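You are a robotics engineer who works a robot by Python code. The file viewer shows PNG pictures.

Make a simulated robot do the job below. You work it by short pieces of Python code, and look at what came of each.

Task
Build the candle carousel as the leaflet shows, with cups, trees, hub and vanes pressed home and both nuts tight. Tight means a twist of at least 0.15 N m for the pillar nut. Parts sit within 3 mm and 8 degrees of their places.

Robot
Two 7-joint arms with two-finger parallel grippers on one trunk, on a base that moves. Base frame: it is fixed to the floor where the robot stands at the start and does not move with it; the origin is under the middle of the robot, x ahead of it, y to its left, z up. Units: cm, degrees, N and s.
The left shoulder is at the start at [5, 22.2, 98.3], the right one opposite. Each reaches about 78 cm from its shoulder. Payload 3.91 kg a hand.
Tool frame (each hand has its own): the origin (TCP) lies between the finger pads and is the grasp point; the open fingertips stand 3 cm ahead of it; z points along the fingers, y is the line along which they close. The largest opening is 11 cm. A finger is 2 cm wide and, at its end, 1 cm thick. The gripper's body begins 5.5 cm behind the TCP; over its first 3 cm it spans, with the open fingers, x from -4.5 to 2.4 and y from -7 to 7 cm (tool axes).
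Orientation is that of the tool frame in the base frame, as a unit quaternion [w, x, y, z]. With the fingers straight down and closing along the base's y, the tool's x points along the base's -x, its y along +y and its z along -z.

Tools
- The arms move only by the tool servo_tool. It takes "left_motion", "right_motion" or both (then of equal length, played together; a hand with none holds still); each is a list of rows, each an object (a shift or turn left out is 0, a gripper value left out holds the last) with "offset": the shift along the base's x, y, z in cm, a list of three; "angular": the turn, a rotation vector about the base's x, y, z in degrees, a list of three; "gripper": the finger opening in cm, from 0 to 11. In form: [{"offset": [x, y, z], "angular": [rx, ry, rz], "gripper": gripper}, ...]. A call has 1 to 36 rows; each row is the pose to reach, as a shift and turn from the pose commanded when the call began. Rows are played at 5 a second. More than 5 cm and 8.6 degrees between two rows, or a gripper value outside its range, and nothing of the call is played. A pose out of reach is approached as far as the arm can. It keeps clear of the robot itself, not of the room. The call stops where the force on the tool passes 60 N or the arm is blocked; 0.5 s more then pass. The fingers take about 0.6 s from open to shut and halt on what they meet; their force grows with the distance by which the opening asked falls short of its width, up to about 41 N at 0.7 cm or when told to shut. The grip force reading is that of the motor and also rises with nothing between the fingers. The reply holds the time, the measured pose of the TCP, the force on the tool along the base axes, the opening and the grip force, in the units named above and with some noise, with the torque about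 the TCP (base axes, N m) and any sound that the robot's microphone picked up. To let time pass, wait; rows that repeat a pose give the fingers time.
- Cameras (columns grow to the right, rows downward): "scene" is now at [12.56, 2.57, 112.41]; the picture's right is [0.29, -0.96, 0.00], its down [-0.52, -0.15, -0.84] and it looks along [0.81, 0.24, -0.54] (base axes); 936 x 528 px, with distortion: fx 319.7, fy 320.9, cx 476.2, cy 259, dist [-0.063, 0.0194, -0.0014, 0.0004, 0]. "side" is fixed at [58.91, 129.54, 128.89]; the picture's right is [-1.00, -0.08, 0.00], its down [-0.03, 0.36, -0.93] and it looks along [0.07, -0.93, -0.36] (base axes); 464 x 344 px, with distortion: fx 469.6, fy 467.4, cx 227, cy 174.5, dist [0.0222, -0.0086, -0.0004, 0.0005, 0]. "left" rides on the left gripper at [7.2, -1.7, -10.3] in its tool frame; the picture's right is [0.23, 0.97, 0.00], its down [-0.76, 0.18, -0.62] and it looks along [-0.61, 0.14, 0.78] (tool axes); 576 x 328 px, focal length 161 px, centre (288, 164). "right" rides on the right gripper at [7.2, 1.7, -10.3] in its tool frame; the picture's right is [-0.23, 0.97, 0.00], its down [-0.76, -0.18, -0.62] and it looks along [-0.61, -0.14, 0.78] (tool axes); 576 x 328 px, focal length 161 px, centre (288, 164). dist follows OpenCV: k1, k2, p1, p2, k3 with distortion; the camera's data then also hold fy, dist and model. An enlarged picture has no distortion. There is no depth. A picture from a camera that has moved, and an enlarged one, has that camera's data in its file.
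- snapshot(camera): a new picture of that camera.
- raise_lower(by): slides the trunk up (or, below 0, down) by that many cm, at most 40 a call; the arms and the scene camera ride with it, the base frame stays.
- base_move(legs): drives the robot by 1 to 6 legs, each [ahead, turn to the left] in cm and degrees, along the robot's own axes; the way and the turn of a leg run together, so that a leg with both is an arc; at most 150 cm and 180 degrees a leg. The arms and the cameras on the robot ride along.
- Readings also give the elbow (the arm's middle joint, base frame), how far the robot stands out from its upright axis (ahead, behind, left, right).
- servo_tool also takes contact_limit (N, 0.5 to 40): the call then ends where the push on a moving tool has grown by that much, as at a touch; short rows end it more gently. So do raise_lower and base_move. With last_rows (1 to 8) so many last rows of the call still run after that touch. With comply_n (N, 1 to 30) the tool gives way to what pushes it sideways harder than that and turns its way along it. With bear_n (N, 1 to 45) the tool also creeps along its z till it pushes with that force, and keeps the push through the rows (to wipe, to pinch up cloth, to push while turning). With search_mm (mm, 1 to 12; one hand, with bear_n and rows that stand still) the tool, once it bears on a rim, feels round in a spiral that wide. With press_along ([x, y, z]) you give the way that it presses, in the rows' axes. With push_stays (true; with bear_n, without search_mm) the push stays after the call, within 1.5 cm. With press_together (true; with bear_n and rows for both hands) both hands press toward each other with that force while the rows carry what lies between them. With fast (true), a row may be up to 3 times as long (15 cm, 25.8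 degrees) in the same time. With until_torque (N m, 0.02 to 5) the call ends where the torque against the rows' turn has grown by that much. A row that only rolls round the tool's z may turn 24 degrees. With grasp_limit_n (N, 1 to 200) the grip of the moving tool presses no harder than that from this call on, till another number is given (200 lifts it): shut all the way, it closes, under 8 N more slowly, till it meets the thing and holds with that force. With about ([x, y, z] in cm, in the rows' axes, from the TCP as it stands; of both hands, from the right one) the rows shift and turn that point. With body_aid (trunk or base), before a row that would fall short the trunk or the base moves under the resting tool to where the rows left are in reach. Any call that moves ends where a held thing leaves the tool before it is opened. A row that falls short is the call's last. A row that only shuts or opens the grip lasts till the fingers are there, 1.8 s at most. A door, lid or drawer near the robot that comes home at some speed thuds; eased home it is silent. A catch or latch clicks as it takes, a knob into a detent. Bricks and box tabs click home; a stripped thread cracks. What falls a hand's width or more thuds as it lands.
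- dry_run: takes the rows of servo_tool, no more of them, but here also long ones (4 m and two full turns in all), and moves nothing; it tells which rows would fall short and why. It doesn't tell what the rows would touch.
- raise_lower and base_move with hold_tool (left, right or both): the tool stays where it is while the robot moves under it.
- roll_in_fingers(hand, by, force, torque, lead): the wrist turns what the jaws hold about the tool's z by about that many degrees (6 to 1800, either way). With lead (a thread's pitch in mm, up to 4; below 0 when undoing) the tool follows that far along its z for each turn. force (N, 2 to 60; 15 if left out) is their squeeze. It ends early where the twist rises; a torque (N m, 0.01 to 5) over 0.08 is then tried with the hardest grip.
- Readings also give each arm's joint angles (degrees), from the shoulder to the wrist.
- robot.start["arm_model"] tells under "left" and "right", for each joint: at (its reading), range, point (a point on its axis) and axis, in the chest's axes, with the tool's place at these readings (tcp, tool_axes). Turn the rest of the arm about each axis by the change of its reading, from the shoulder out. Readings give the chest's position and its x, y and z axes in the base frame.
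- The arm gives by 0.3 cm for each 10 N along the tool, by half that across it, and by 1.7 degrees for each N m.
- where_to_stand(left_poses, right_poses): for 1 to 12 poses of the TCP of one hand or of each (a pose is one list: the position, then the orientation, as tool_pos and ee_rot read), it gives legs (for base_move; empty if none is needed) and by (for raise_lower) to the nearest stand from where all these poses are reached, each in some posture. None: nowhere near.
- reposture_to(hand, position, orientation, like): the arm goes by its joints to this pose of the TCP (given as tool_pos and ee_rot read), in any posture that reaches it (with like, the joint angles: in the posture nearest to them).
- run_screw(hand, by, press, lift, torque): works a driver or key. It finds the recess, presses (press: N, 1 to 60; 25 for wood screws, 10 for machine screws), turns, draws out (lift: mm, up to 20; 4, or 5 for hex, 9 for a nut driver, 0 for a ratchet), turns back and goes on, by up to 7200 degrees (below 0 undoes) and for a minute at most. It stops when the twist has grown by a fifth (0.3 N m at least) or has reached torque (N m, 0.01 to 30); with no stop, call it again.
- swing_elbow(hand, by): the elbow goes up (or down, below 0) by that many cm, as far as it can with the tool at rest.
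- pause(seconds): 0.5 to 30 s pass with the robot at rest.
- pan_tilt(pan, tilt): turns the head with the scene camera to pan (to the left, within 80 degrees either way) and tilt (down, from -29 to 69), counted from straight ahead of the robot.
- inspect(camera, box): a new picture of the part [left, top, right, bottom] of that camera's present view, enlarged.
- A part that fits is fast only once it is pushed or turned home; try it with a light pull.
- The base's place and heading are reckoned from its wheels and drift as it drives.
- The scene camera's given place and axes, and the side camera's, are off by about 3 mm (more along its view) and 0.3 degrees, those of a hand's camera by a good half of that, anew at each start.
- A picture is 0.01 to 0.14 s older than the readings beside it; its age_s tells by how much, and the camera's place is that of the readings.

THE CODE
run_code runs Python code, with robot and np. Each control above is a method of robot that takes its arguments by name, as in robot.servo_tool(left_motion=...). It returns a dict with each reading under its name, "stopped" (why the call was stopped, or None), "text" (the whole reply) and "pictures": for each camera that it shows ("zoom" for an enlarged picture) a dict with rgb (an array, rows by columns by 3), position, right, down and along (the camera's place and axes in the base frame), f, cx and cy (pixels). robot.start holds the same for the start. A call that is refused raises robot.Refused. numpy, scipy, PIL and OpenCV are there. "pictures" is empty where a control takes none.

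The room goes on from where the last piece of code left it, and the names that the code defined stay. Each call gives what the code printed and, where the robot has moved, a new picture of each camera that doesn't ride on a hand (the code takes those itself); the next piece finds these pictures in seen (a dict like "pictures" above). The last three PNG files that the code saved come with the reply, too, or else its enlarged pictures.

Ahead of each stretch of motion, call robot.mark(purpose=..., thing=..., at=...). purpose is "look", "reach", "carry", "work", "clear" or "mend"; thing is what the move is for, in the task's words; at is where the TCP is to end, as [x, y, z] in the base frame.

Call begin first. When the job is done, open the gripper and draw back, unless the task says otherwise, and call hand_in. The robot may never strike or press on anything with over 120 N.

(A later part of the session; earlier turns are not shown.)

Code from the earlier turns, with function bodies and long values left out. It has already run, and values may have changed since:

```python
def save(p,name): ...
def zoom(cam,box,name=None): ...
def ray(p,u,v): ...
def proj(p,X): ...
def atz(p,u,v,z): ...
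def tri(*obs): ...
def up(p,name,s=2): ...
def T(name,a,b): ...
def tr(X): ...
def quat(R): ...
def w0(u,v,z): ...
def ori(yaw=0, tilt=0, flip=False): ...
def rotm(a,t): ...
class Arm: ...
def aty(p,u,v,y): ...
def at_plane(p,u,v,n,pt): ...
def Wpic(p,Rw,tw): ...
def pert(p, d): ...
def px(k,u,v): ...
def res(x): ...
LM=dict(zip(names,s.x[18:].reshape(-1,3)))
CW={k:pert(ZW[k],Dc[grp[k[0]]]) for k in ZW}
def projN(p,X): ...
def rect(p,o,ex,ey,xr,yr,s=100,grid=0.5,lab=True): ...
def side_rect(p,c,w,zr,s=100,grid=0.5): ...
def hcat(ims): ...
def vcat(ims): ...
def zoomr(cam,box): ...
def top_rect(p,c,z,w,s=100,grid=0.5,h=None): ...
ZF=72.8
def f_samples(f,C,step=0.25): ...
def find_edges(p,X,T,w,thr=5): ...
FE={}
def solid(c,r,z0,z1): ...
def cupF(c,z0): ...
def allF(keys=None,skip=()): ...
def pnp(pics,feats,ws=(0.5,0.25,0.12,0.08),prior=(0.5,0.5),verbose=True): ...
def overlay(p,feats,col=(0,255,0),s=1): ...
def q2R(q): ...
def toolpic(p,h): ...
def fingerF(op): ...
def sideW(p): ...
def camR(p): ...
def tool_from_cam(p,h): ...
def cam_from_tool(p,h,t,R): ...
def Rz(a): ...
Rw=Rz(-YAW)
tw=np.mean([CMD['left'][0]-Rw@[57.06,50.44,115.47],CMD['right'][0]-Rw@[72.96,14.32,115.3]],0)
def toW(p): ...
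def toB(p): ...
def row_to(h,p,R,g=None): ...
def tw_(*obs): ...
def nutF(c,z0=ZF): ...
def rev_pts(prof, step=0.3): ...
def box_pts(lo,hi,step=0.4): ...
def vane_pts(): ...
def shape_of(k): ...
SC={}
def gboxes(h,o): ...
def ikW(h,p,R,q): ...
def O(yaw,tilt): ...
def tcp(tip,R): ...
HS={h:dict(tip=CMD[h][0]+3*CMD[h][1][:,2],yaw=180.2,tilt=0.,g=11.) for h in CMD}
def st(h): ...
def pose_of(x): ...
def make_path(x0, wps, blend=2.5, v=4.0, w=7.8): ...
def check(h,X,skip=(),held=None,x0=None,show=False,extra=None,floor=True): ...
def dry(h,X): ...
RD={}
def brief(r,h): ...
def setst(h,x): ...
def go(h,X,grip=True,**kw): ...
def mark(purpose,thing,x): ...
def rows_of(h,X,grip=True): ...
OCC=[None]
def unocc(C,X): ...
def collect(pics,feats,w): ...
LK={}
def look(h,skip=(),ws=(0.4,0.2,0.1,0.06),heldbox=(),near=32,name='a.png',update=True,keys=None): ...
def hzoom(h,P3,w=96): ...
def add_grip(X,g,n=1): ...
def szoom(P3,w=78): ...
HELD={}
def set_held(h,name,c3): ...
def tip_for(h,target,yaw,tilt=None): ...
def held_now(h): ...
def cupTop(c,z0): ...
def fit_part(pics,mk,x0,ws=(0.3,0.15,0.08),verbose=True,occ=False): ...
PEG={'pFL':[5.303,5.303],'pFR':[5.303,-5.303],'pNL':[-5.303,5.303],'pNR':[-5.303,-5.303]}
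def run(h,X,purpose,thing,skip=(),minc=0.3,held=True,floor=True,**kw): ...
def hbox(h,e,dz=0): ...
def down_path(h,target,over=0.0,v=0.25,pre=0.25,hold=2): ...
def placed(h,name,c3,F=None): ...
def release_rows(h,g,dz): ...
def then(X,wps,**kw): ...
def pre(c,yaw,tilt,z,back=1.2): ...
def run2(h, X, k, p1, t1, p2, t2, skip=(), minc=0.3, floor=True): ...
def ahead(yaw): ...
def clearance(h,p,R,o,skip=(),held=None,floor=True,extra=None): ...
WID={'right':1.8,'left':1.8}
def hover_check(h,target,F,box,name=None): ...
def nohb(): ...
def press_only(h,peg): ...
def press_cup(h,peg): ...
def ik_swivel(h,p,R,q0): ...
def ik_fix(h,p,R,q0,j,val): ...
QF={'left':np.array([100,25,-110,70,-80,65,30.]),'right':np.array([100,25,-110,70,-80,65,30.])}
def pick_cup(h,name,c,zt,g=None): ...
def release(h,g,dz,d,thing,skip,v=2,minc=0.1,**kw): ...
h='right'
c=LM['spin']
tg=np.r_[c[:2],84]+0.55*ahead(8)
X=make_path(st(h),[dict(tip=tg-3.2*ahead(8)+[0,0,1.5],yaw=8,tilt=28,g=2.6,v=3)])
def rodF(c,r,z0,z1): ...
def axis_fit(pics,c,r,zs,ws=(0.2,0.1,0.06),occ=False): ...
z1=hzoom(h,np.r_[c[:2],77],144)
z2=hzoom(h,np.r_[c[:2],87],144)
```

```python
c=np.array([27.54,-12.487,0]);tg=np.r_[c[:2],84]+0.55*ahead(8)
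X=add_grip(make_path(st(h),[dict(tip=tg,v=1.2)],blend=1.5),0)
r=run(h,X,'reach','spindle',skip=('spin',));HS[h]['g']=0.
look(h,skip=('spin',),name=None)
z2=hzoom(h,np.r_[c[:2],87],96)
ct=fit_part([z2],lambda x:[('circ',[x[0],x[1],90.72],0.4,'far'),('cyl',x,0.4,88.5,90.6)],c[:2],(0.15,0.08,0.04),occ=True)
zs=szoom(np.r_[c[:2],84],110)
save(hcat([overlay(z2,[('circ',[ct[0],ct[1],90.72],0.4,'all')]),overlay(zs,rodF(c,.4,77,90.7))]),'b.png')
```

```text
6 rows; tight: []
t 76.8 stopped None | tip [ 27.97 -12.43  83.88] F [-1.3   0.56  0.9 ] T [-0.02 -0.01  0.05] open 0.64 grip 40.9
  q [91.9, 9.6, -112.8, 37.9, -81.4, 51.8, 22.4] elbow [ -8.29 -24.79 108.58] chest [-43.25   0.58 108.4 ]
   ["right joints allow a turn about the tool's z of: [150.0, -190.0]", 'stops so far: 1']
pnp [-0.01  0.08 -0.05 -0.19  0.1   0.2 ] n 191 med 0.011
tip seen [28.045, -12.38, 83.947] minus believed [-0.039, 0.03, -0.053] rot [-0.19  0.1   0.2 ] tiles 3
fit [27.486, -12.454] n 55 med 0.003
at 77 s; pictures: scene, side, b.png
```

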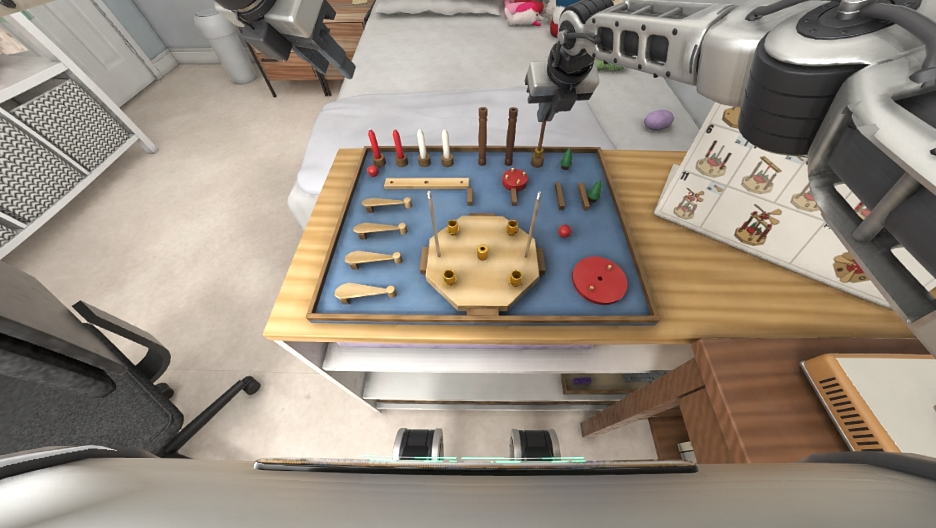

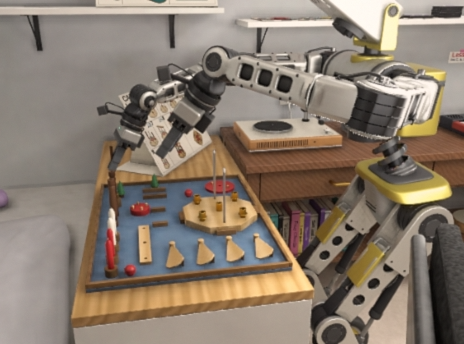

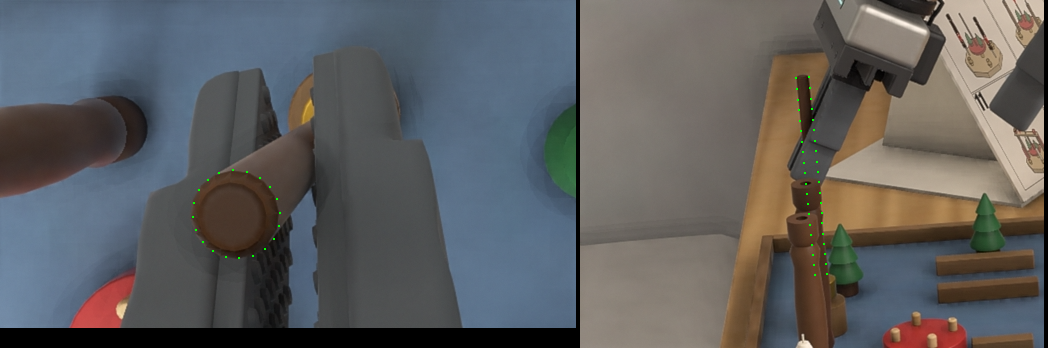

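```python
set_held(h,'spin',np.array([27.495,-12.46,ZF]))
tg=tip_for(h,[0,0,77.6],8)
X=make_path(st(h),[dict(d=[0,0,3.0],v=1.2),dict(d=[-1,0,3.5],v=3),dict(tip=tg+[6,-0.5,2.2]),dict(tip=tg+[0.5,0,1.0],v=2.5),dict(tip=tg,v=1.2)])
r=run(h,X,'carry','spindle',skip=('stands',))
look(h,name=None);p_=held_now(h);print('held',p_)
def czoom(P3,w=156,do_pnp=True,skip=()):
    full=Wpic(robot.snapshot(camera='scene')['pictures']['scene'],Rw,tw);m=proj(full,P3);hh=w*528/936
    z=Wpic(zoomr('scene',[m[0]-w/2,m[1]-hh/2,m[0]+w/2,m[1]+hh/2]),Rw,tw)
    z=pert(z,DSC[0])
    if do_pnp:
        o=OCC[0];OCC[0]=None
        d,(z,)=pnp([z],allF(skip=skip),ws=(0.4,0.2,0.1,0.06),prior=(0.1,0.1));OCC[0]=o
    return z
DSC=[np.array([-0.15,0.1,0.05,0,-0.25,0.2])]
zc=czoom([0,0,78]);zs=szoom([0,0,79])
def spinF(c,z0): return [('cyl',c,0.4,z0+0.3,z0+2.2),('cyl',c,0.9,z0+2.7,z0+3.7)]
OCC[0]=None
d,(zs,)=pnp([zs],allF(['base','bush','rodL','rodR','cup1','cup2','cup3','cup4']),ws=(0.12,0.08),prior=(0.03,0.03))
cc=fit_part([zc,zs],lambda x:spinF(x,p_[2]),p_[:2],(0.2,0.1,0.06))
save(hcat([overlay(zc,spinF(cc,p_[2])+FE['bush'],s=2)[250:850,650:1250],overlay(zs,spinF(cc,p_[2])+FE['bush'],s=2)[50:650,200:750]]),'b.png')
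```

```text
held at (tool) [-5.7  -0.03 12.59]
16 rows; tight: [(14, 1.31, 'held', 'bush'), (15, 0.82, 'held', 'bush'), (16, 0.6, 'held', 'bush')]
t 80.4 stopped None | tip [ 0.52  0.05 88.73] F [-0.72 -0.74 -0.3 ] T [-0.03 -0.   -0.01] open 0.64 grip 41.1
  q [118.5, 13.5, -119.2, 115.1, -103.3, 60.1, 97.5] elbow [-11.54 -26.63 121.99] chest [-43.14   0.68 108.82]
   ["right joints allow a turn about the tool's z of: [80.0, -270.0]", 'stops so far: 1']
pnp [ 0.01 -0.    0.03 -0.03  0.1   0.21] n 530 med 0.021
tip seen [0.513, 0.03, 88.779] minus believed [-0.018, -0.012, 0.03] rot [-0.03  0.1   0.21] tiles 7
held [-0.04 -0.02 77.63]
pnp [-0.13 -0.09 -0.02  0.03 -0.01  0.13] n 384 med 0.015
pnp [ 0.    0.   -0.   -0.01 -0.    0.  ] n 322 med 0.021
fit [-0.011, -0.003] n 116 med 0.009
at 80 s; pictures: scene, side, b.png
```

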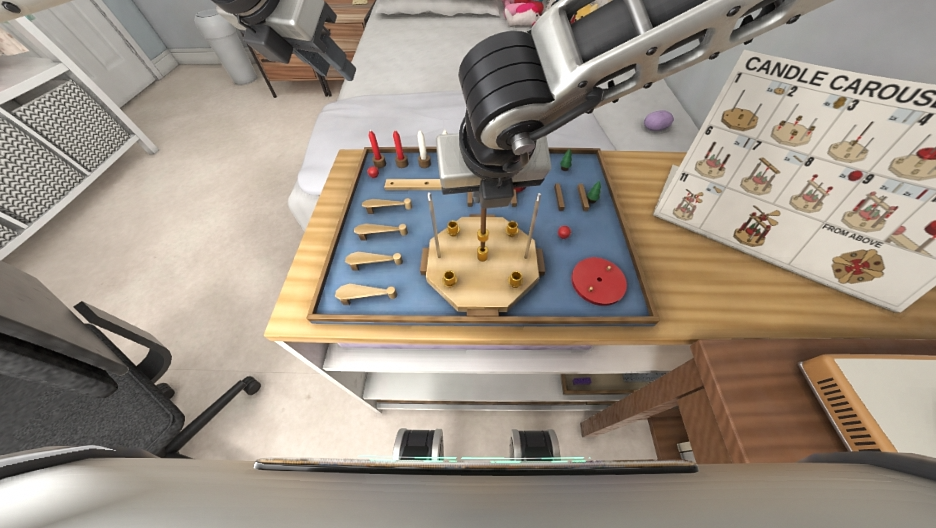

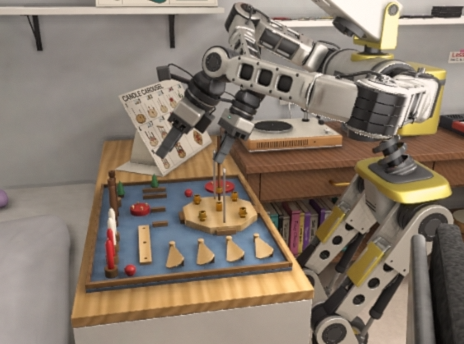

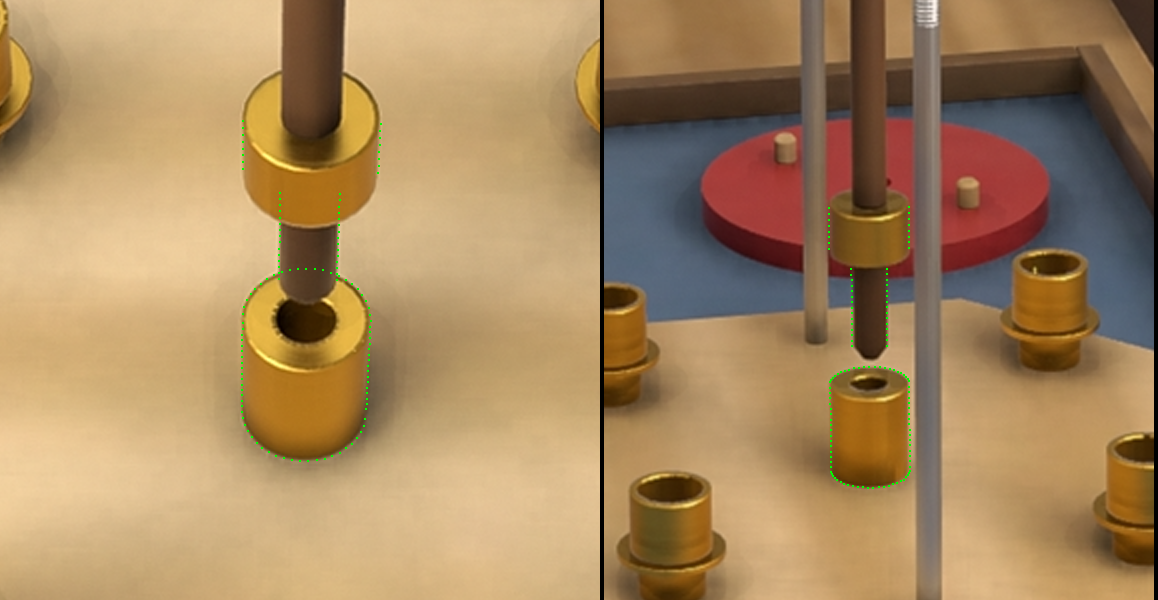

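```python
X=make_path(st(h),[dict(d=[0.02,0.01,-2.0],v=0.4),dict(d=[0,0,-1.4],v=0.15)],blend=1.0)
mark('carry','spindle',X[-1]);r=go(h,X,grip=False,contact_limit=4)
look(h,name=None);p_=held_now(h);print('held',p_)
zs=szoom([0,0,79]);save(overlay(zs,spinF([0,0],p_[2])+FE['bush'],s=2)[150:550,250:700],'b.png')
```

```text
t 83.7 stopped stopped in row 14 (right hand): the force on the tool changed by as much as was asked; the commanded pose now lies on the row's line, as far along as the tool got | tip [ 0.42  0.07 85.93] F [0.75 0.1  1.  ] T [ 0.04 -0.03  0.02] open 0.64 grip 40.8
  q [114.8, 12.2, -121.3, 114.6, -108.4, 59.2, 100.7] elbow [-11.02 -26.08 120.13] chest [-43.14   0.68 108.82]
   ["right joints allow a turn about the tool's z of: [120.0, -280.0]", 'stops so far: 1', "stopped in row 14 (right hand): the force on the tool changed by as much as was asked; the commanded pose now lies on the row's line, as far along as the tool got"]
pnp [ 0.13  0.04  0.   -0.1   0.04  0.24] n 500 med 0.018
tip seen [0.534, 0.088, 85.934] minus believed [0.113, 0.014, 0.0] rot [-0.1   0.04  0.24] tiles 7
held [-0.    0.02 74.79]
at 84 s; pictures: scene, side, b.png
```

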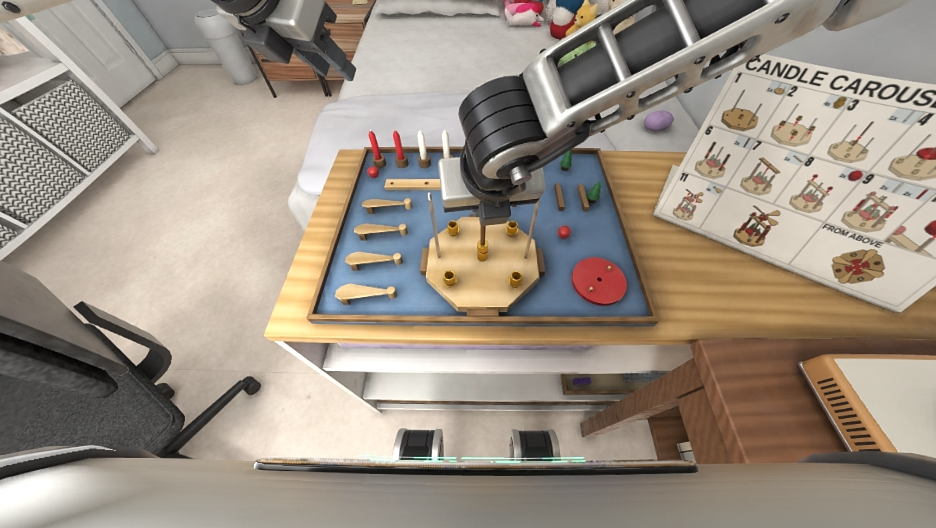

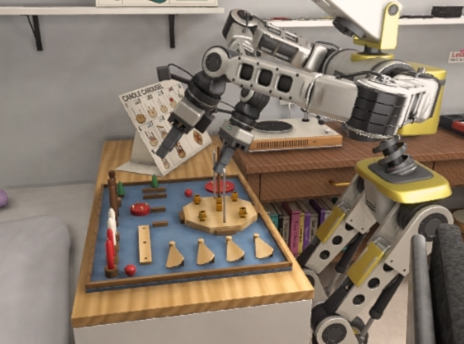

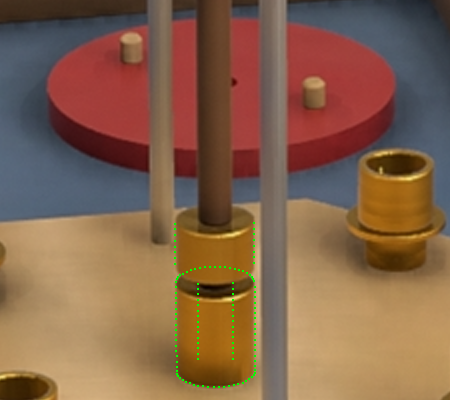

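```python
placed(h,'spin',[0,0,74.8],[('cyl',[0,0],0.4,79.5,92.4)])
def corner_tip(c3,yaw,tilt,back=0.0):
    # tip such that the pad's lowest corner is at c3 (shifted back along the heading)
    R=O(yaw,tilt);return np.array(c3,float)-back*ahead(yaw)-R@np.array([-0.97,0,0])
WID[h]=0.8
for tilt in(40,45,50):
    for yaw in(-30,-37,-44):
        R=O(yaw,tilt);p=tcp(corner_tip(np.r_[LM['disc'][:2],72.92],yaw,tilt),R)
        print('pick',tilt,yaw,clearance(h,p,R,10.4,skip=('disc',),floor=False),[(q.round().tolist(),round(e,1)) for q,e in[ik_fix(h,p,R,[80,20,-120,120,-120,60,120],2,q3) for q3 in(-120,)]])
    for yaw in(0,7):
        R=O(yaw,tilt);p=tcp(corner_tip([0,0,78.72],yaw,tilt),R)
        print('  place',tilt,yaw,clearance(h,p,R,9.9,skip=('disc','rodL','rodR','cup1','cup2','cup3','cup4')),clearance(h,p,R,9.9,skip=('disc','spin')),[(q.round().tolist(),round(e,1)) for q,e in[ik_fix(h,p,R,[80,20,-120,120,-120,60,120],2,q3) for q3 in(-120,)]])
```

```text
pick 40 -30 (1.04, 'finger', 'rim') [([79.0, 40.0, -120.0, 126.0, -153.0, 92.0, 131.0], np.float64(0.0))]
pick 40 -37 (1.29, 'finger', 'rim') [([80.0, 37.0, -120.0, 123.0, -147.0, 94.0, 137.0], np.float64(0.0))]
pick 40 -44 (1.34, 'finger', 'rim') [([81.0, 34.0, -120.0, 121.0, -141.0, 97.0, 143.0], np.float64(0.0))]
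  place 40 0 (1.43, 'cam', 'spin') (0.67, 'finger', 'rodL') [([95.0, 10.0, -120.0, 115.0, -137.0, 78.0, 120.0], np.float64(0.0))]
  place 40 7 (1.43, 'cam', 'spin') (0.6, 'finger', 'rodR') [([95.0, 13.0, -120.0, 117.0, -141.0, 74.0, 114.0], np.float64(0.0))]
pick 45 -30 (1.09, 'finger', 'rim') [([76.0, 39.0, -120.0, 126.0, -159.0, 97.0, 133.0], np.float64(0.0))]
pick 45 -37 (1.36, 'finger', 'rim') [([77.0, 35.0, -120.0, 123.0, -152.0, 100.0, 139.0], np.float64(0.0))]
pick 45 -44 (1.17, 'finger', 'rim') [([78.0, 31.0, -120.0, 120.0, -146.0, 102.0, 145.0], np.float64(0.0))]
  place 45 0 (1.55, 'cam', 'spin') (0.74, 'finger', 'rodL') [([92.0, 10.0, -120.0, 116.0, -144.0, 83.0, 122.0], np.float64(0.0))]
  place 45 7 (1.54, 'cam', 'spin') (0.6, 'finger', 'rodR') [([92.0, 14.0, -120.0, 119.0, -149.0, 79.0, 116.0], np.float64(0.0))]
pick 50 -30 (1.16, 'finger', 'rim') [([72.0, 37.0, -120.0, 125.0, -164.0, 102.0, 133.0], np.float64(0.1))]
pick 50 -37 (1.26, 'finger', 'rim') [([74.0, 33.0, -120.0, 122.0, -157.0, 105.0, 140.0], np.float64(0.0))]
pick 50 -44 (0.95, 'finger', 'rim') [([75.0, 29.0, -120.0, 119.0, -150.0, 108.0, 146.0], np.float64(0.0))]
  place 50 0 (2.21, 'cam', 'spin') (0.9, 'finger', 'rodL') [([89.0, 9.0, -120.0, 117.0, -151.0, 88.0, 123.0], np.float64(0.0))]
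  place 50 7 (2.21, 'cam', 'spin') (0.6, 'finger', 'rodR') [([88.0, 14.0, -120.0, 120.0, -157.0, 84.0, 118.0], np.float64(0.0))]
at 84 s; pictures: none, as the robot has not moved
```

```python
r=release(h,2.6,0.0,[-3.5,-0.5,1.0],'spindle',('spin',))
c=LM['disc'];tgd=corner_tip(np.r_[c[:2],72.92],-40,42)
X=make_path(st(h),[dict(tip=[-8,-5,86.5],yaw=0,tilt=32,g=4),dict(tip=[-7,-15,83],yaw=-25,tilt=40,g=10),dict(tip=tgd+[0,0,3.5]-0.8*ahead(-40),yaw=-40,tilt=42,g=10.4,v=2.5)])
r=run(h,X,'reach','disc',minc=1.0)
look(h,skip=('spin',))
z=hzoom(h,np.r_[c[:2],73.6],144)
discF=lambda x,z0=ZF:[('circ',[x[0],x[1],z0+.8],4.6,'far'),('circ',[x[0],x[1],z0+.8],.435,'all')]
c=np.r_[fit_part([z],discF,c[:2],(0.1,0.05),occ=True),0]
zc=czoom([0,0,86],skip=('spin',));zs=szoom([0,0,86],100)
sp=axis_fit([zc,zs],[0,0],0.4,[(79.5,82),(85,87),(90,92.4)],ws=(0.6,0.3,0.1))
save(hcat([overlay(zc,FE['spin'])[:,300:650],overlay(zs,FE['spin'],s=1.5)]),'b.png')
```

```text
6 rows; tight: []
t 85.5 stopped None | tip [-3.03 -0.49 87.08] F [ 0.54 -0.67 -0.1 ] T [ 0.03  0.   -0.04] open 2.56 grip 0.1
  q [116.9, 13.3, -119.4, 122.2, -109.0, 62.4, 106.4] elbow [-11.6  -26.39 121.32] chest [-43.14   0.68 108.82]
   ["right joints allow a turn about the tool's z of: [100.0, -290.0]", 'stops so far: 1']
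11 rows; tight: []
t 88.3 stopped None | tip [ -3.78 -20.06  77.03] F [ 0.04  0.51 -0.2 ] T [ 0.    0.04 -0.04] open 10.32 grip 0.0
  q [94.7, 29.3, -129.4, 127.6, -135.1, 94.0, 149.0] elbow [-11.4  -34.4  108.95] chest [-43.31   0.69 108.  ]
   ["right joints allow a turn about the tool's z of: [50.0, -330.0]", 'stops so far: 1']
pnp [ 0.01 -0.02 -0.03 -0.09 -0.02  0.08] n 167 med 0.008
tip seen [-3.664, -20.023, 77.044] minus believed [0.018, -0.035, -0.025] rot [-0.09 -0.02  0.08] tiles 5
fit [-3.622, -20.039] n 85 med 0.007
pnp [-0.16 -0.1   0.03  0.06 -0.01  0.09] n 353 med 0.014
fit [-0.025, 0.024] n 80 med 0.009
fit [-0.033, 0.021] n 80 med 0.012
fit [-0.014, 0.018] n 80 med 0.011
at 88 s; pictures: scene, side, a.png, b.png
```

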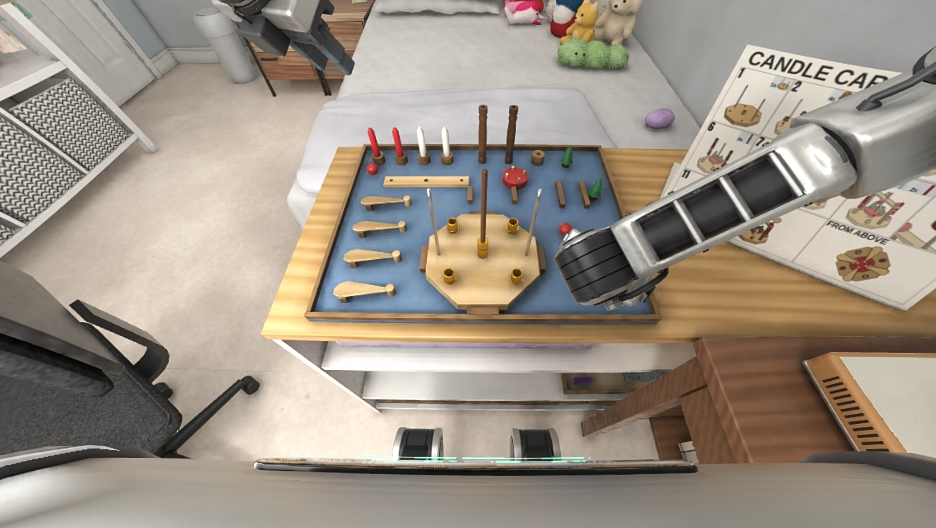

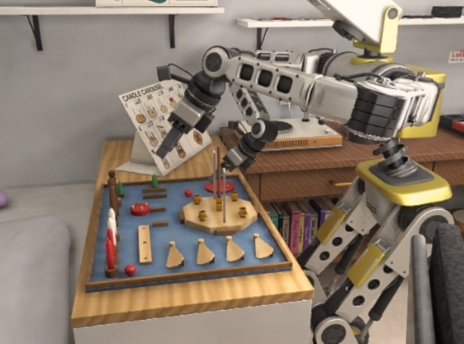

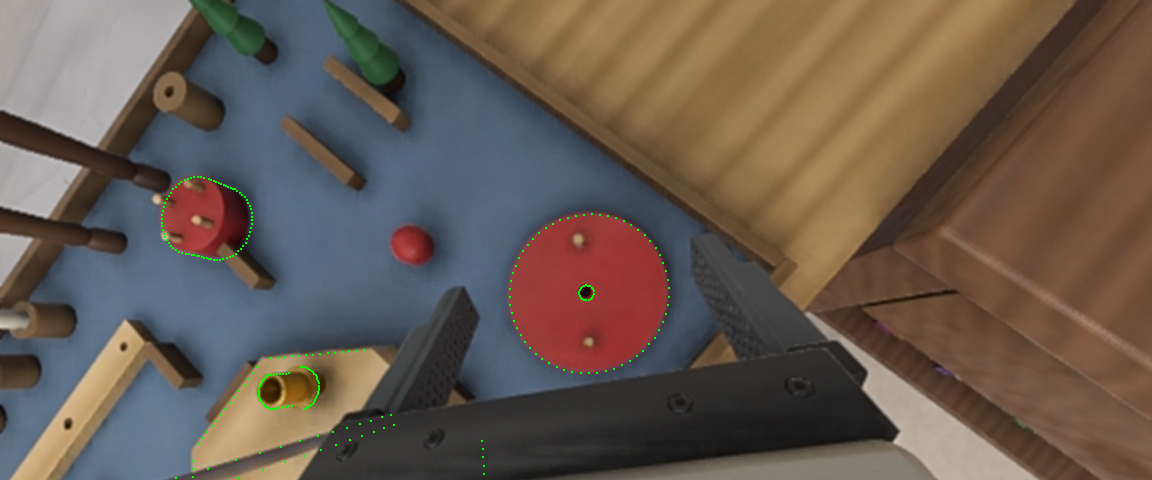

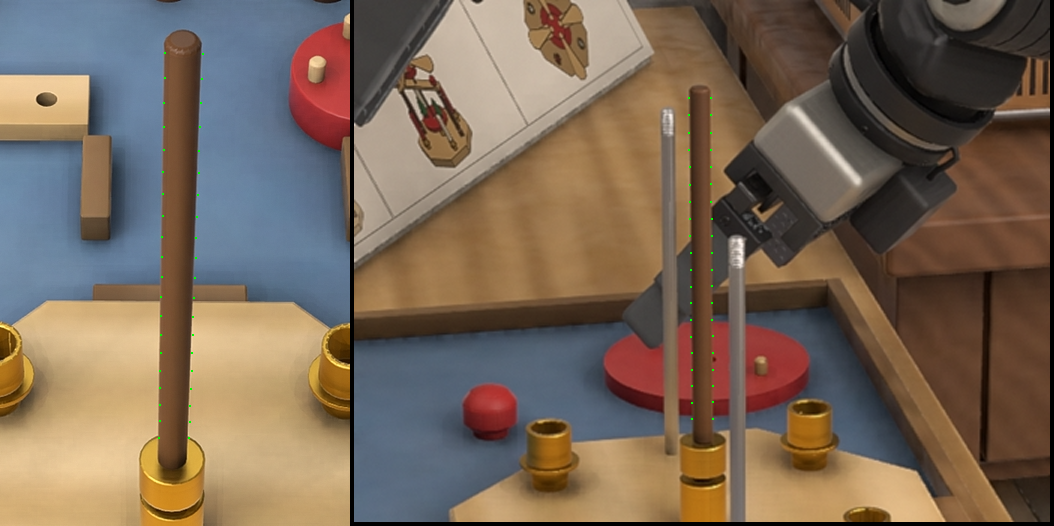

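```python
tgd=corner_tip(np.r_[c[:2],72.92],-40,42)
X=add_grip(make_path(st(h),[dict(tip=tgd+[0,0,1.0],v=1.5),dict(tip=tgd,v=0.5)],blend=1.5),0)
WID[h]=9.2
r=run(h,X,'reach','disc',skip=('disc',),minc=0.05);HS[h]['g']=0.
look(h,skip=('disc',),name=None)
z=hzoom(h,np.r_[c[:2],73.6],144)
cc=fit_part([z],discF,c[:2],(0.15,0.05),occ=True)
zs=szoom(np.r_[c[:2],75])
save(hcat([overlay(z,discF(cc)),overlay(zs,solid(cc,4.6,ZF,73.6))]),'b.png')
```

```text
7 rows; tight: [(3, 1.15, 'finger', 'floor'), (4, 0.64, 'finger', 'floor'), (5, 0.26, 'finger', 'floor'), (6, 0.12, 'finger', 'floor'), (7, 0.12, 'finger', 'floor')]
t 90.7 stopped None | tip [ -3.13 -20.44  73.67] F [-0.61  0.06 -0.4 ] T [ 0.01 -0.    0.01] open 9.05 grip 40.9
  q [88.7, 30.2, -129.1, 123.1, -140.5, 92.9, 147.4] elbow [-11.48 -35.26 105.91] chest [-43.19   0.68 107.68]
   ["right joints allow a turn about the tool's z of: [50.0, -330.0]", 'stops so far: 1']
pnp [ 0.01 -0.55  0.36  0.46  0.54  0.74] n 120 med 0.011
tip seen [-3.186, -20.884, 73.888] minus believed [-0.116, -0.382, 0.319] rot [0.46 0.54 0.74] tiles 3
fit [-3.631, -20.15] n 11 med 0.016
at 91 s; pictures: scene, side, b.png
```

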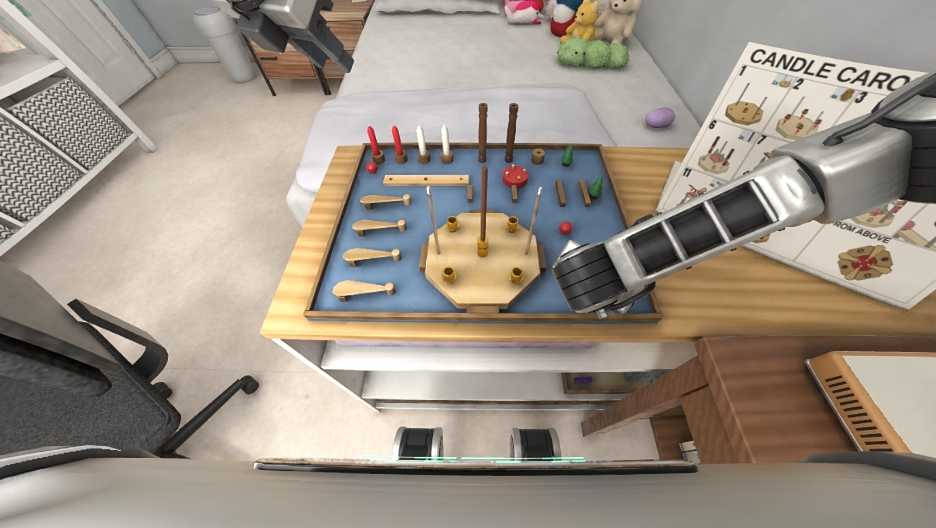

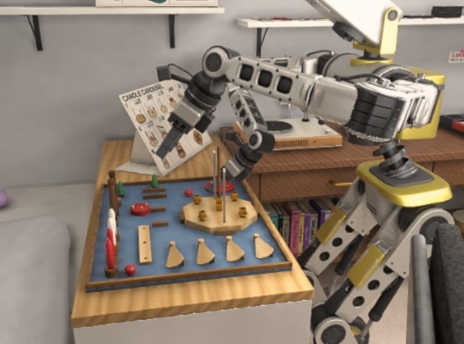

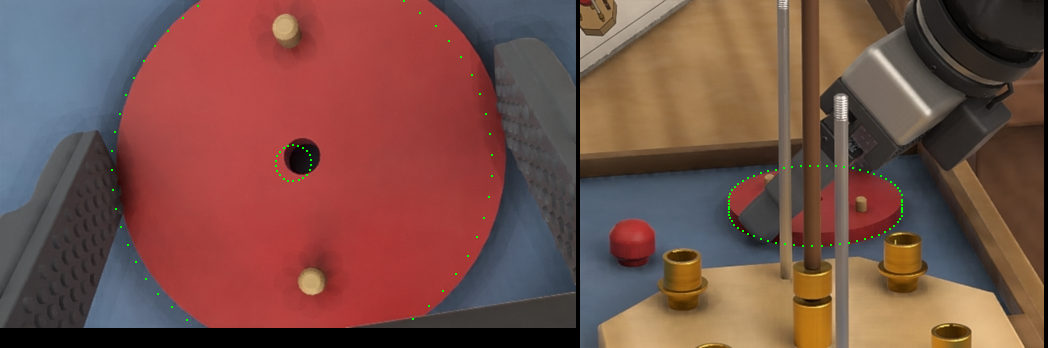

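```python
HS[h]['tip']=tgd.copy()
def nolook(h):
    t,R=pose_of(st(h));full=robot.snapshot(camera=h)['pictures'][h];OCC[0]=(h,t,R,RD.get(h+'_opening',0),[])
    LK.update(h=h,t=t,R=R,tip=HS[h]['tip'].copy(),full=cam_from_tool(full,h,t,R))
nolook(h)
z=hzoom(h,np.r_[c[:2],73.6],200);z6=hzoom(h,np.r_[c[:2],73.6],96)
discF3=lambda x:[('circ',[x[0],x[1],x[2]+.8],4.6,'far'),('circ',[x[0],x[1],x[2]+.8],.435,'all')]
cc=fit_part([z],discF3,np.r_[c[:2],ZF],(0.2,0.1,0.05),occ=True)
ch=fit_part([z6],lambda x:[('circ',[x[0],x[1],cc[2]+.8],.435,'all')],cc[:2],(0.1,0.05))
save(hcat([overlay(z,discF3(cc)),overlay(z6,discF3(cc))]),'b.png')
_pnp=pnp
def look(h,skip=(),ws=(0.3,0.15,0.08,0.05),heldbox=(),near=40,name='a.png',update=True,keys=None,prior=(0.08,0.12)):
    full=robot.snapshot(camera=h)['pictures'][h]
    t,R=pose_of(st(h));o=RD.get(h+'_opening',HS[h]['g']);OCC[0]=(h,t,R,o,list(heldbox))
    q=cam_from_tool(full,h,t,R)
    feats=[f for f in allF(keys,skip) if np.linalg.norm(np.array(f[1][:2])-q['position'][:2])<near]
    X=np.vstack([f_samples(f,q['position'])[0] for f in feats]);X=X[unocc(q['position'],X)];X=X[(X-q['position'])@q['along']>2];m=projN(q,X)
    pics=[]
    for y in(0,80,160):
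        for x in(0,144,288,432):
            if ((m[:,0]>x)&(m[:,0]<x+144)&(m[:,1]>y)&(m[:,1]<y+82)).sum()>=6: pics.append(cam_from_tool(zoomr(h,[x,y,x+144,y+82]),h,t,R))
    d,pw=pnp(pics,feats,ws=ws,prior=prior)
    t2,R2=tool_from_cam(pw[0],h);tip=t2+3*R2[:,2];err=tip-HS[h]['tip']
    print('tip seen',np.round(tip,3).tolist(),'minus believed',np.round(err,3).tolist(),'tiles',len(pics))
    LK.update(h=h,t=t2,R=R2,tip=tip,pics=pw,full=cam_from_tool(full,h,t2,R2),feats=feats,err=err)
    if update:
        if np.linalg.norm(err)<0.3:HS[h]['tip']=tip
        else: print('NOT UPDATED: large')
    if name:save(overlay(LK['full'],feats,s=1.5)[:360],name)
    return LK
```

```text
fit [-3.632, -20.008, 72.768] n 69 med 0.007
fit [-3.642, -20.012] n 34 med 0.004
at 91 s; pictures: b.png
```

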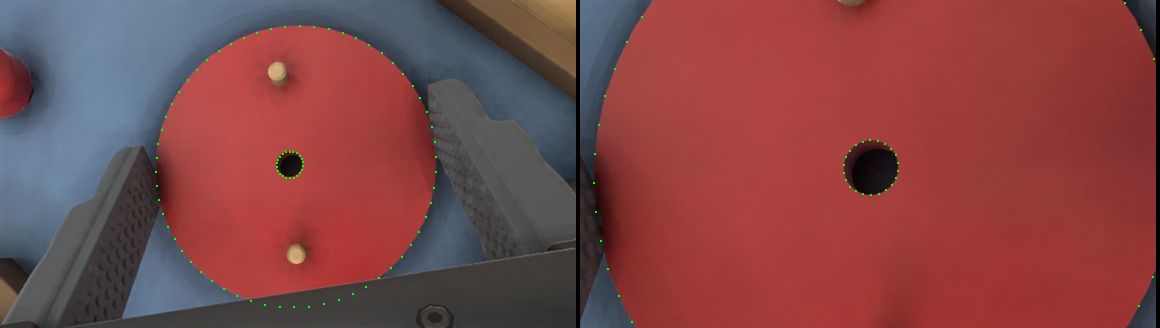

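```python
set_held(h,'disc',np.array([ch[0],ch[1],cc[2]]))
tg=tip_for(h,[-0.02,0.02,93.25],3)
X=make_path(st(h),[dict(d=[0,0,3.0],v=1.8),dict(tip=tip_for(h,[-2.5,-15,92],-15),yaw=-15),dict(tip=tg+[0,-4,2.2],yaw=3),dict(tip=tg+[0,-0.3,1.0],v=2),dict(tip=tg,v=1.0)])
r=run(h,X,'carry','disc',minc=0.1)
look(h,heldbox=[('held',HELD[h]['pt'],np.array([3.6,4.7,3.3]),None)],name='a.png');nohb();p_=held_now(h);print('held',p_)
z=hzoom(h,p_+[0,0,.8],200);z6=hzoom(h,p_+[0,0,.8],96)
cc=fit_part([z],discF3,p_,(0.2,0.1,0.05),occ=True)
zs=szoom([0,0,92]);zc=czoom([0,0,88],do_pnp=False)
save(hcat([overlay(z6,discF3(cc)+[('circ',[-0.02,0.02,92.8],.3,'all')],s=1.5)[100:400,280:580],overlay(zs,solid(cc,4.6,cc[2],cc[2]+.8)+FE['spin'],s=2)[100:550,150:800]]),'b.png')
```

```text
held at (tool) [-1.1  -0.01  3.09]
15 rows; tight: [(1, 0.3, 'finger', 'floor'), (2, 1.02, 'finger', 'floor'), (14, 1.45, 'held', 'spin'), (15, 1.25, 'held', 'spin')]
t 94.0 stopped None | tip [ 0.67  0.12 93.98] F [-0.31  0.39 -0.4 ] T [ 0.02 -0.01 -0.01] open 9.05 grip 40.9
  q [113.3, 16.7, -105.8, 122.0, -117.2, 80.6, 107.8] elbow [-11.19 -28.36 119.13] chest [-43.09   0.68 108.11]
   ["right joints allow a turn about the tool's z of: [90.0, -300.0]", 'stops so far: 1']
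pnp [ 0.04 -0.01 -0.01  0.21  0.   -0.25] n 330 med 0.015
tip seen [0.776, 0.086, 94.049] minus believed [0.043, 0.034, -0.002] tiles 3
held [ 0.02  0.06 93.25]
fit [0.037, 0.077, 93.194] n 64 med 0.008
at 94 s; pictures: scene, side, a.png, b.png
```

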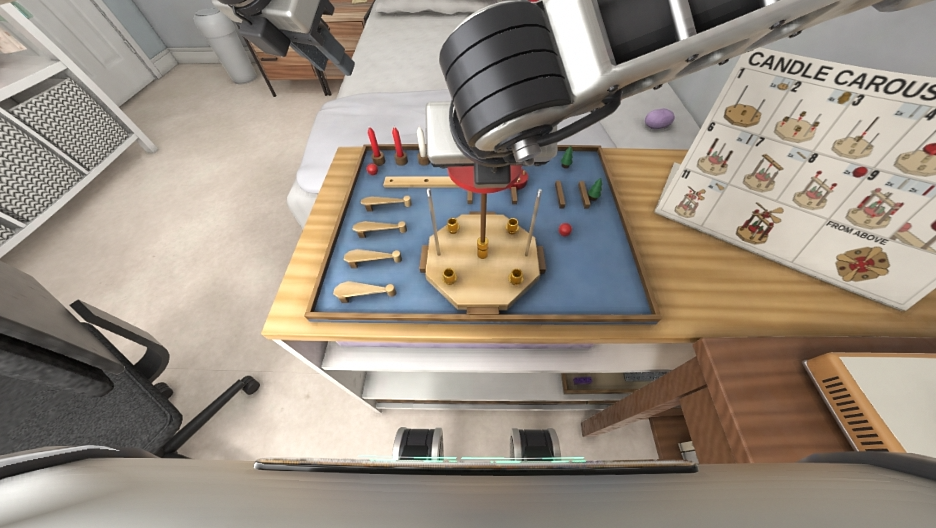

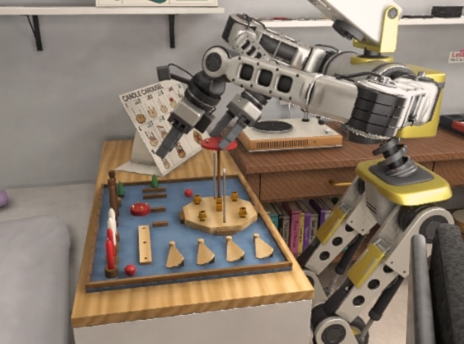

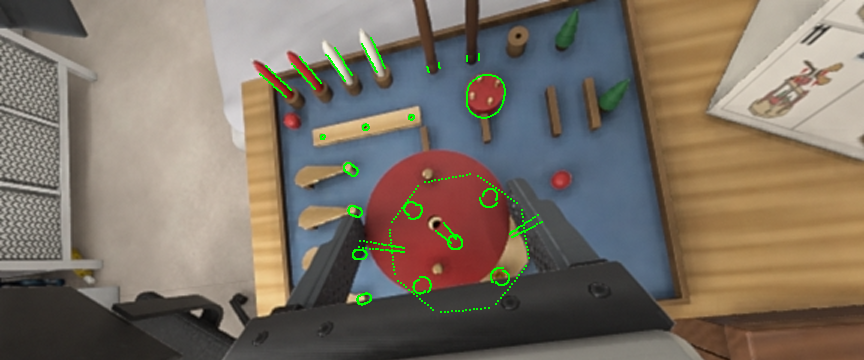

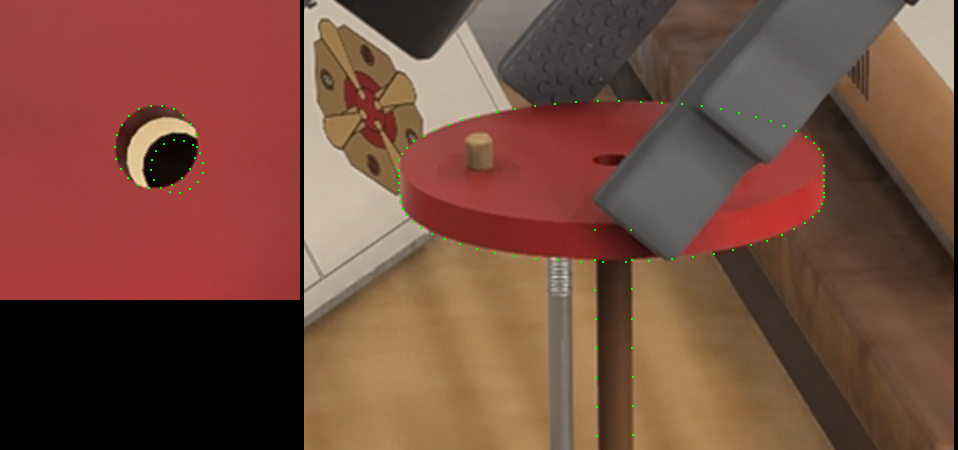

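```python
d=np.array([-0.02,0.02,78.6])-cc
X=make_path(st(h),[dict(d=[d[0],d[1],-0.2],n=1),dict(d=[0,0,-1.2],v=0.3),dict(d=[0.02,-0.02,d[2]+1.4+0.7],v=1.0),dict(d=[0,0,-1.2],v=0.15)],blend=1.0)
o=check(h,X,skip=('spin',))
r=run(h,X,'carry','disc',skip=('spin',),held=False,minc=0.4,grip=False,contact_limit=5)
look(h,heldbox=[('held',HELD[h]['pt'],np.array([3.6,4.7,3.3]),None)],name='a.png');nohb();p_=held_now(h);print('held',p_)
zs=szoom([0,0,80]);save(overlay(zs,solid([0,0],4.6,78.6,79.4),s=2)[100:550,150:800],'b.png')
```

```text
27 rows; tight: [(9, 1.49, 'finger', 'rodR'), (10, 1.37, 'finger', 'rodR'), (11, 1.01, 'finger', 'rodR'), (12, 0.98, 'finger', 'rodR'), (13, 0.98, 'finger', 'rodR'), (14, 0.98, 'finger', 'rodR'), (15, 0.98, 'finger', 'rodR'), (16, 0.97, 'finger', 'rodR'), (17, 0.97, 'finger', 'rodR'), (18, 0.97, 'finger', 'rodR'), (19, 0.97, 'finger', 'rodR'), (20, 0.97, 'finger', 'rodR'), (21, 0.97, 'finger', 'rodR'), (22, 0.97, 'finger', 'rodR'), (23, 0.97, 'finger', 'rodR'), (24, 0.97, 'finger', 'rodR'), (25, 0.97, 'finger', 'rodR'), (26, 0.97, 'finger', 'rodR'), (27, 0.97, 'finger', 'rodR')]
27 rows; tight: [(9, 1.49, 'finger', 'rodR'), (10, 1.37, 'finger', 'rodR'), (11, 1.01, 'finger', 'rodR'), (12, 0.98, 'finger', 'rodR'), (13, 0.98, 'finger', 'rodR'), (14, 0.98, 'finger', 'rodR'), (15, 0.98, 'finger', 'rodR'), (16, 0.97, 'finger', 'rodR'), (17, 0.97, 'finger', 'rodR'), (18, 0.97, 'finger', 'rodR'), (19, 0.97, 'finger', 'rodR'), (20, 0.97, 'finger', 'rodR'), (21, 0.97, 'finger', 'rodR'), (22, 0.97, 'finger', 'rodR'), (23, 0.97, 'finger', 'rodR'), (24, 0.97, 'finger', 'rodR'), (25, 0.97, 'finger', 'rodR'), (26, 0.97, 'finger', 'rodR'), (27, 0.97, 'finger', 'rodR')]
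t 102.2 stopped stopped in row 27 (right hand): the force on the tool changed by as much as was asked; the commanded pose now lies on the row's line, as far along as the tool got | tip [ 0.67  0.01 79.34] F [-0.01  0.73  0.3 ] T [ 0.03 -0.05 -0.02] open 9.05 grip 40.5
  q [95.3, 10.7, -121.0, 116.5, -141.0, 77.3, 119.9] elbow [ -8.47 -25.43 110.12] chest [-43.28   0.68 108.31]
   ["right joints allow a turn about the tool's z of: [80.0, -320.0]", 'stops so far: 1', "stopped in row 27 (right hand): the force on the tool changed by as much as was asked; the commanded pose now lies on the row's line, as far along as the tool got"]
pnp [ 0.09 -0.05  0.03  0.33 -0.01 -0.11] n 273 med 0.014
tip seen [0.77, 0.047, 79.381] minus believed [0.098, 0.033, 0.044] tiles 6
held [ 0.02  0.02 78.58]
at 102 s; pictures: scene, side, a.png, b.png
```

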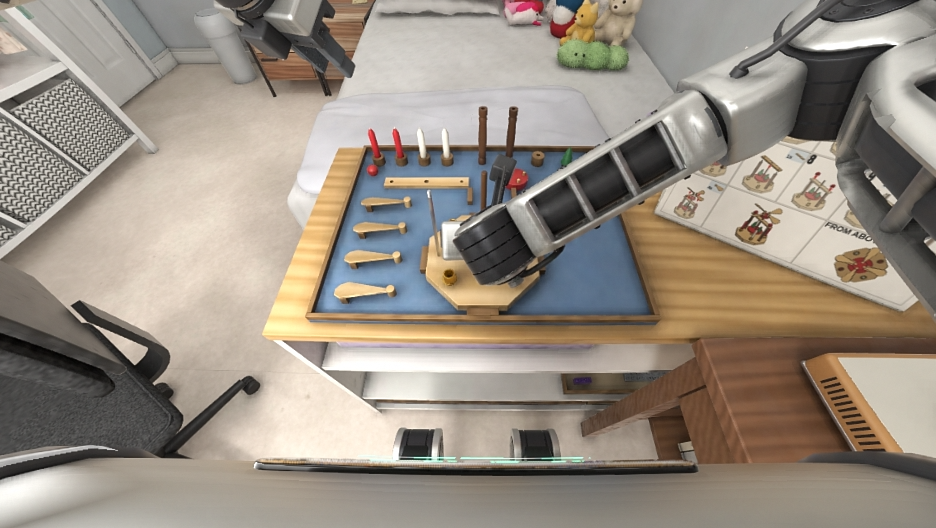

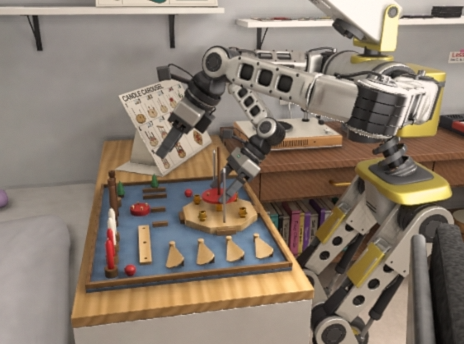

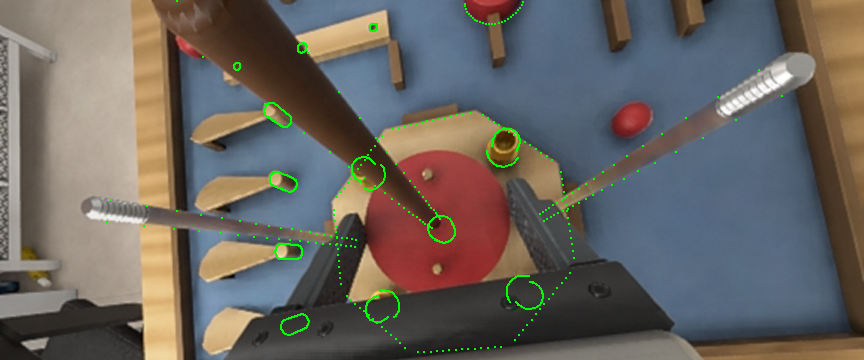

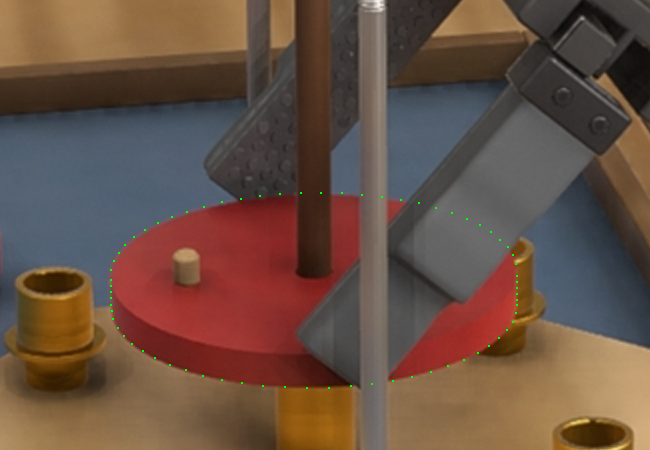

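```python
def check(h,X,skip=(),held=None,x0=None,show=False,extra=None,floor=True,_c=check):
    import io,contextlib
    with contextlib.redirect_stdout(io.StringIO()): out=_c(h,X,skip,held,x0,show,extra,floor)
    w={}
    for i,o in enumerate(out):
        if o[0]<1.5 and (o[1:] not in w or o[0]<w[o[1:]][0]):w[o[1:]]=(o[0],i+1)
    print(len(X),'rows; tight (cm,row):',w);return out
placed(h,'disc',[0,0,78.6],[('circ',[0,0,79.4],4.6,'far')])
FE.pop('bush')
WID[h]=2.0
for tilt in(45,50,54):
    R=O(0,tilt)
    for nm,c3,sk in(('t2',np.r_[LM['tree2'][:2],74.85],('tree2',)),('t1',np.r_[LM['tree1'][:2],74.85],('tree1','tree2')),('far',[2.9,0,81.45],()),('near',[-2.9,0,81.45],())):
        p=tcp(corner_tip(c3,0,tilt),R);q,e=ik_fix(h,p,R,[80,20,-120,100,-120,60,100],2,-115)
        print(tilt,nm,clearance(h,p,R,3.2,skip=sk),clearance(h,p,R,2.1,skip=sk),q.round().tolist(),round(e,1))
```

```text
45 t2 (0.85, 'finger', 'blocks') (0.85, 'finger', 'blocks') [84.0, 45.0, -115.0, 93.0, -150.0, 43.0, 86.0] 0.0
45 t1 (2.05, 'finger', 'floor') (2.05, 'finger', 'floor') [83.0, 25.0, -115.0, 61.0, -130.0, 33.0, 70.0] 0.0
45 far (0.21, 'body', 'spin') (0.21, 'body', 'spin') [94.0, 13.0, -115.0, 113.0, -141.0, 81.0, 115.0] 0.0
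45 near (1.82, 'finger', 'spin') (1.45, 'finger', 'spin') [92.0, 10.0, -115.0, 123.0, -142.0, 91.0, 122.0] 0.0
50 t2 (0.85, 'finger', 'blocks') (0.85, 'finger', 'blocks') [82.0, 46.0, -115.0, 95.0, -162.0, 44.0, 94.0] 0.0
50 t1 (2.05, 'finger', 'floor') (2.05, 'finger', 'floor') [82.0, 26.0, -115.0, 64.0, -144.0, 33.0, 83.0] 0.0
50 far (0.93, 'body', 'spin') (0.67, 'finger', 'spin') [90.0, 13.0, -115.0, 115.0, -149.0, 86.0, 116.0] 0.0
50 near (1.91, 'finger', 'spin') (1.56, 'finger', 'spin') [88.0, 10.0, -115.0, 124.0, -150.0, 96.0, 123.0] 0.0
54 t2 (0.85, 'finger', 'blocks') (0.85, 'finger', 'blocks') [81.0, 46.0, -115.0, 96.0, -164.0, 45.0, 96.0] 1.0
54 t1 (2.05, 'finger', 'floor') (2.05, 'finger', 'floor') [80.0, 27.0, -115.0, 66.0, -155.0, 34.0, 92.0] 0.0
54 far (1.22, 'finger', 'spin') (0.67, 'finger', 'spin') [88.0, 12.0, -115.0, 115.0, -155.0, 90.0, 117.0] 0.0
54 near (1.98, 'finger', 'spin') (1.66, 'finger', 'spin') [84.0, 10.0, -115.0, 124.0, -156.0, 101.0, 122.0] 0.0
at 102 s; pictures: none, as the robot has not moved
```

```python
WID[h]=9.2
r=release(h,9.9,0.0,[-4.0,-0.2,3.5],'disc',('disc',))
WID[h]=2.0
c=LM['tree2'];tgt=corner_tip(np.r_[c[:2],74.85],-8,50)
X=make_path(st(h),[dict(tip=[-8,-3,85],g=5),dict(tip=[-6,-17,85],g=3.3,yaw=-3,tilt=46),dict(tip=tgt-6*ahead(-8)+[0,0,5],yaw=-8,tilt=50),dict(tip=tgt-1.8*ahead(-8)+[0,0,2.5],v=2)])
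r=run(h,X,'reach','tree',minc=0.6)
def treeF(x,z0=ZF): return [('circ',[x[0],x[1],z0+1.25],1.3,'all')]
look(h,name='a.png');z=hzoom(h,np.r_[c[:2],75])
cc=fit_part([z],treeF,c[:2],(0.15,0.08,0.05),occ=True);print(c)
zc=czoom([0,0,80]);zs=szoom([0,0,80])
def dpegF(x,z0=78.6): return [('cyl',x,0.3,z0+.85,z0+1.4),('circ',[x[0],x[1],z0+.8],0.3,'near')]
OCC[0]=None
pF=fit_part([zc,zs],dpegF,[2.9,0],(0.3,0.15,0.06));pN=fit_part([zc,zs],dpegF,[-2.9,0],(0.3,0.15,0.06))
save(hcat([overlay(z,treeF(cc)),overlay(zc,dpegF(pF)+dpegF(pN)+FE['disc'])[100:430,300:650],overlay(zs,dpegF(pF)+dpegF(pN)+FE['disc'])]),'b.png')
```

```text
7 rows; tight (cm,row): {('finger', 'rodR'): (0.66, 1)}
t 104.3 stopped None | tip [-3.21 -0.3  82.94] F [-0.44 -0.09  0.7 ] T [0.03 0.02 0.01] open 9.95 grip 0.0
  q [98.2, 11.1, -116.8, 126.2, -137.1, 85.1, 122.9] elbow [ -8.56 -25.44 111.48] chest [-43.27   0.69 108.31]
   ["right joints allow a turn about the tool's z of: [80.0, -150.0]", 'stops so far: 1']
15 rows; tight (cm,row): {}
Traceback (most recent call last):
  File "code67", line 7, in <module>
    r=run(h,X,'reach','tree',minc=0.6)
  File "code37", line 6, in run
    assert 'every row is in reach' in r['text'],r['text']
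           ^^^^^^^^^^^^^^^^^^^^^^^^^^^^^^^^^^^^
AssertionError: right hand would fall short: row 5, 6, 7 (row 5: joint 4 at its end (1 is at the shoulder); short by 3.8 cm and 2.0 degrees; another posture of the arm reaches the last pose; with body_aid the robot looks for a place from which the rows are in reach)
at 104 s; pictures: scene, side
```

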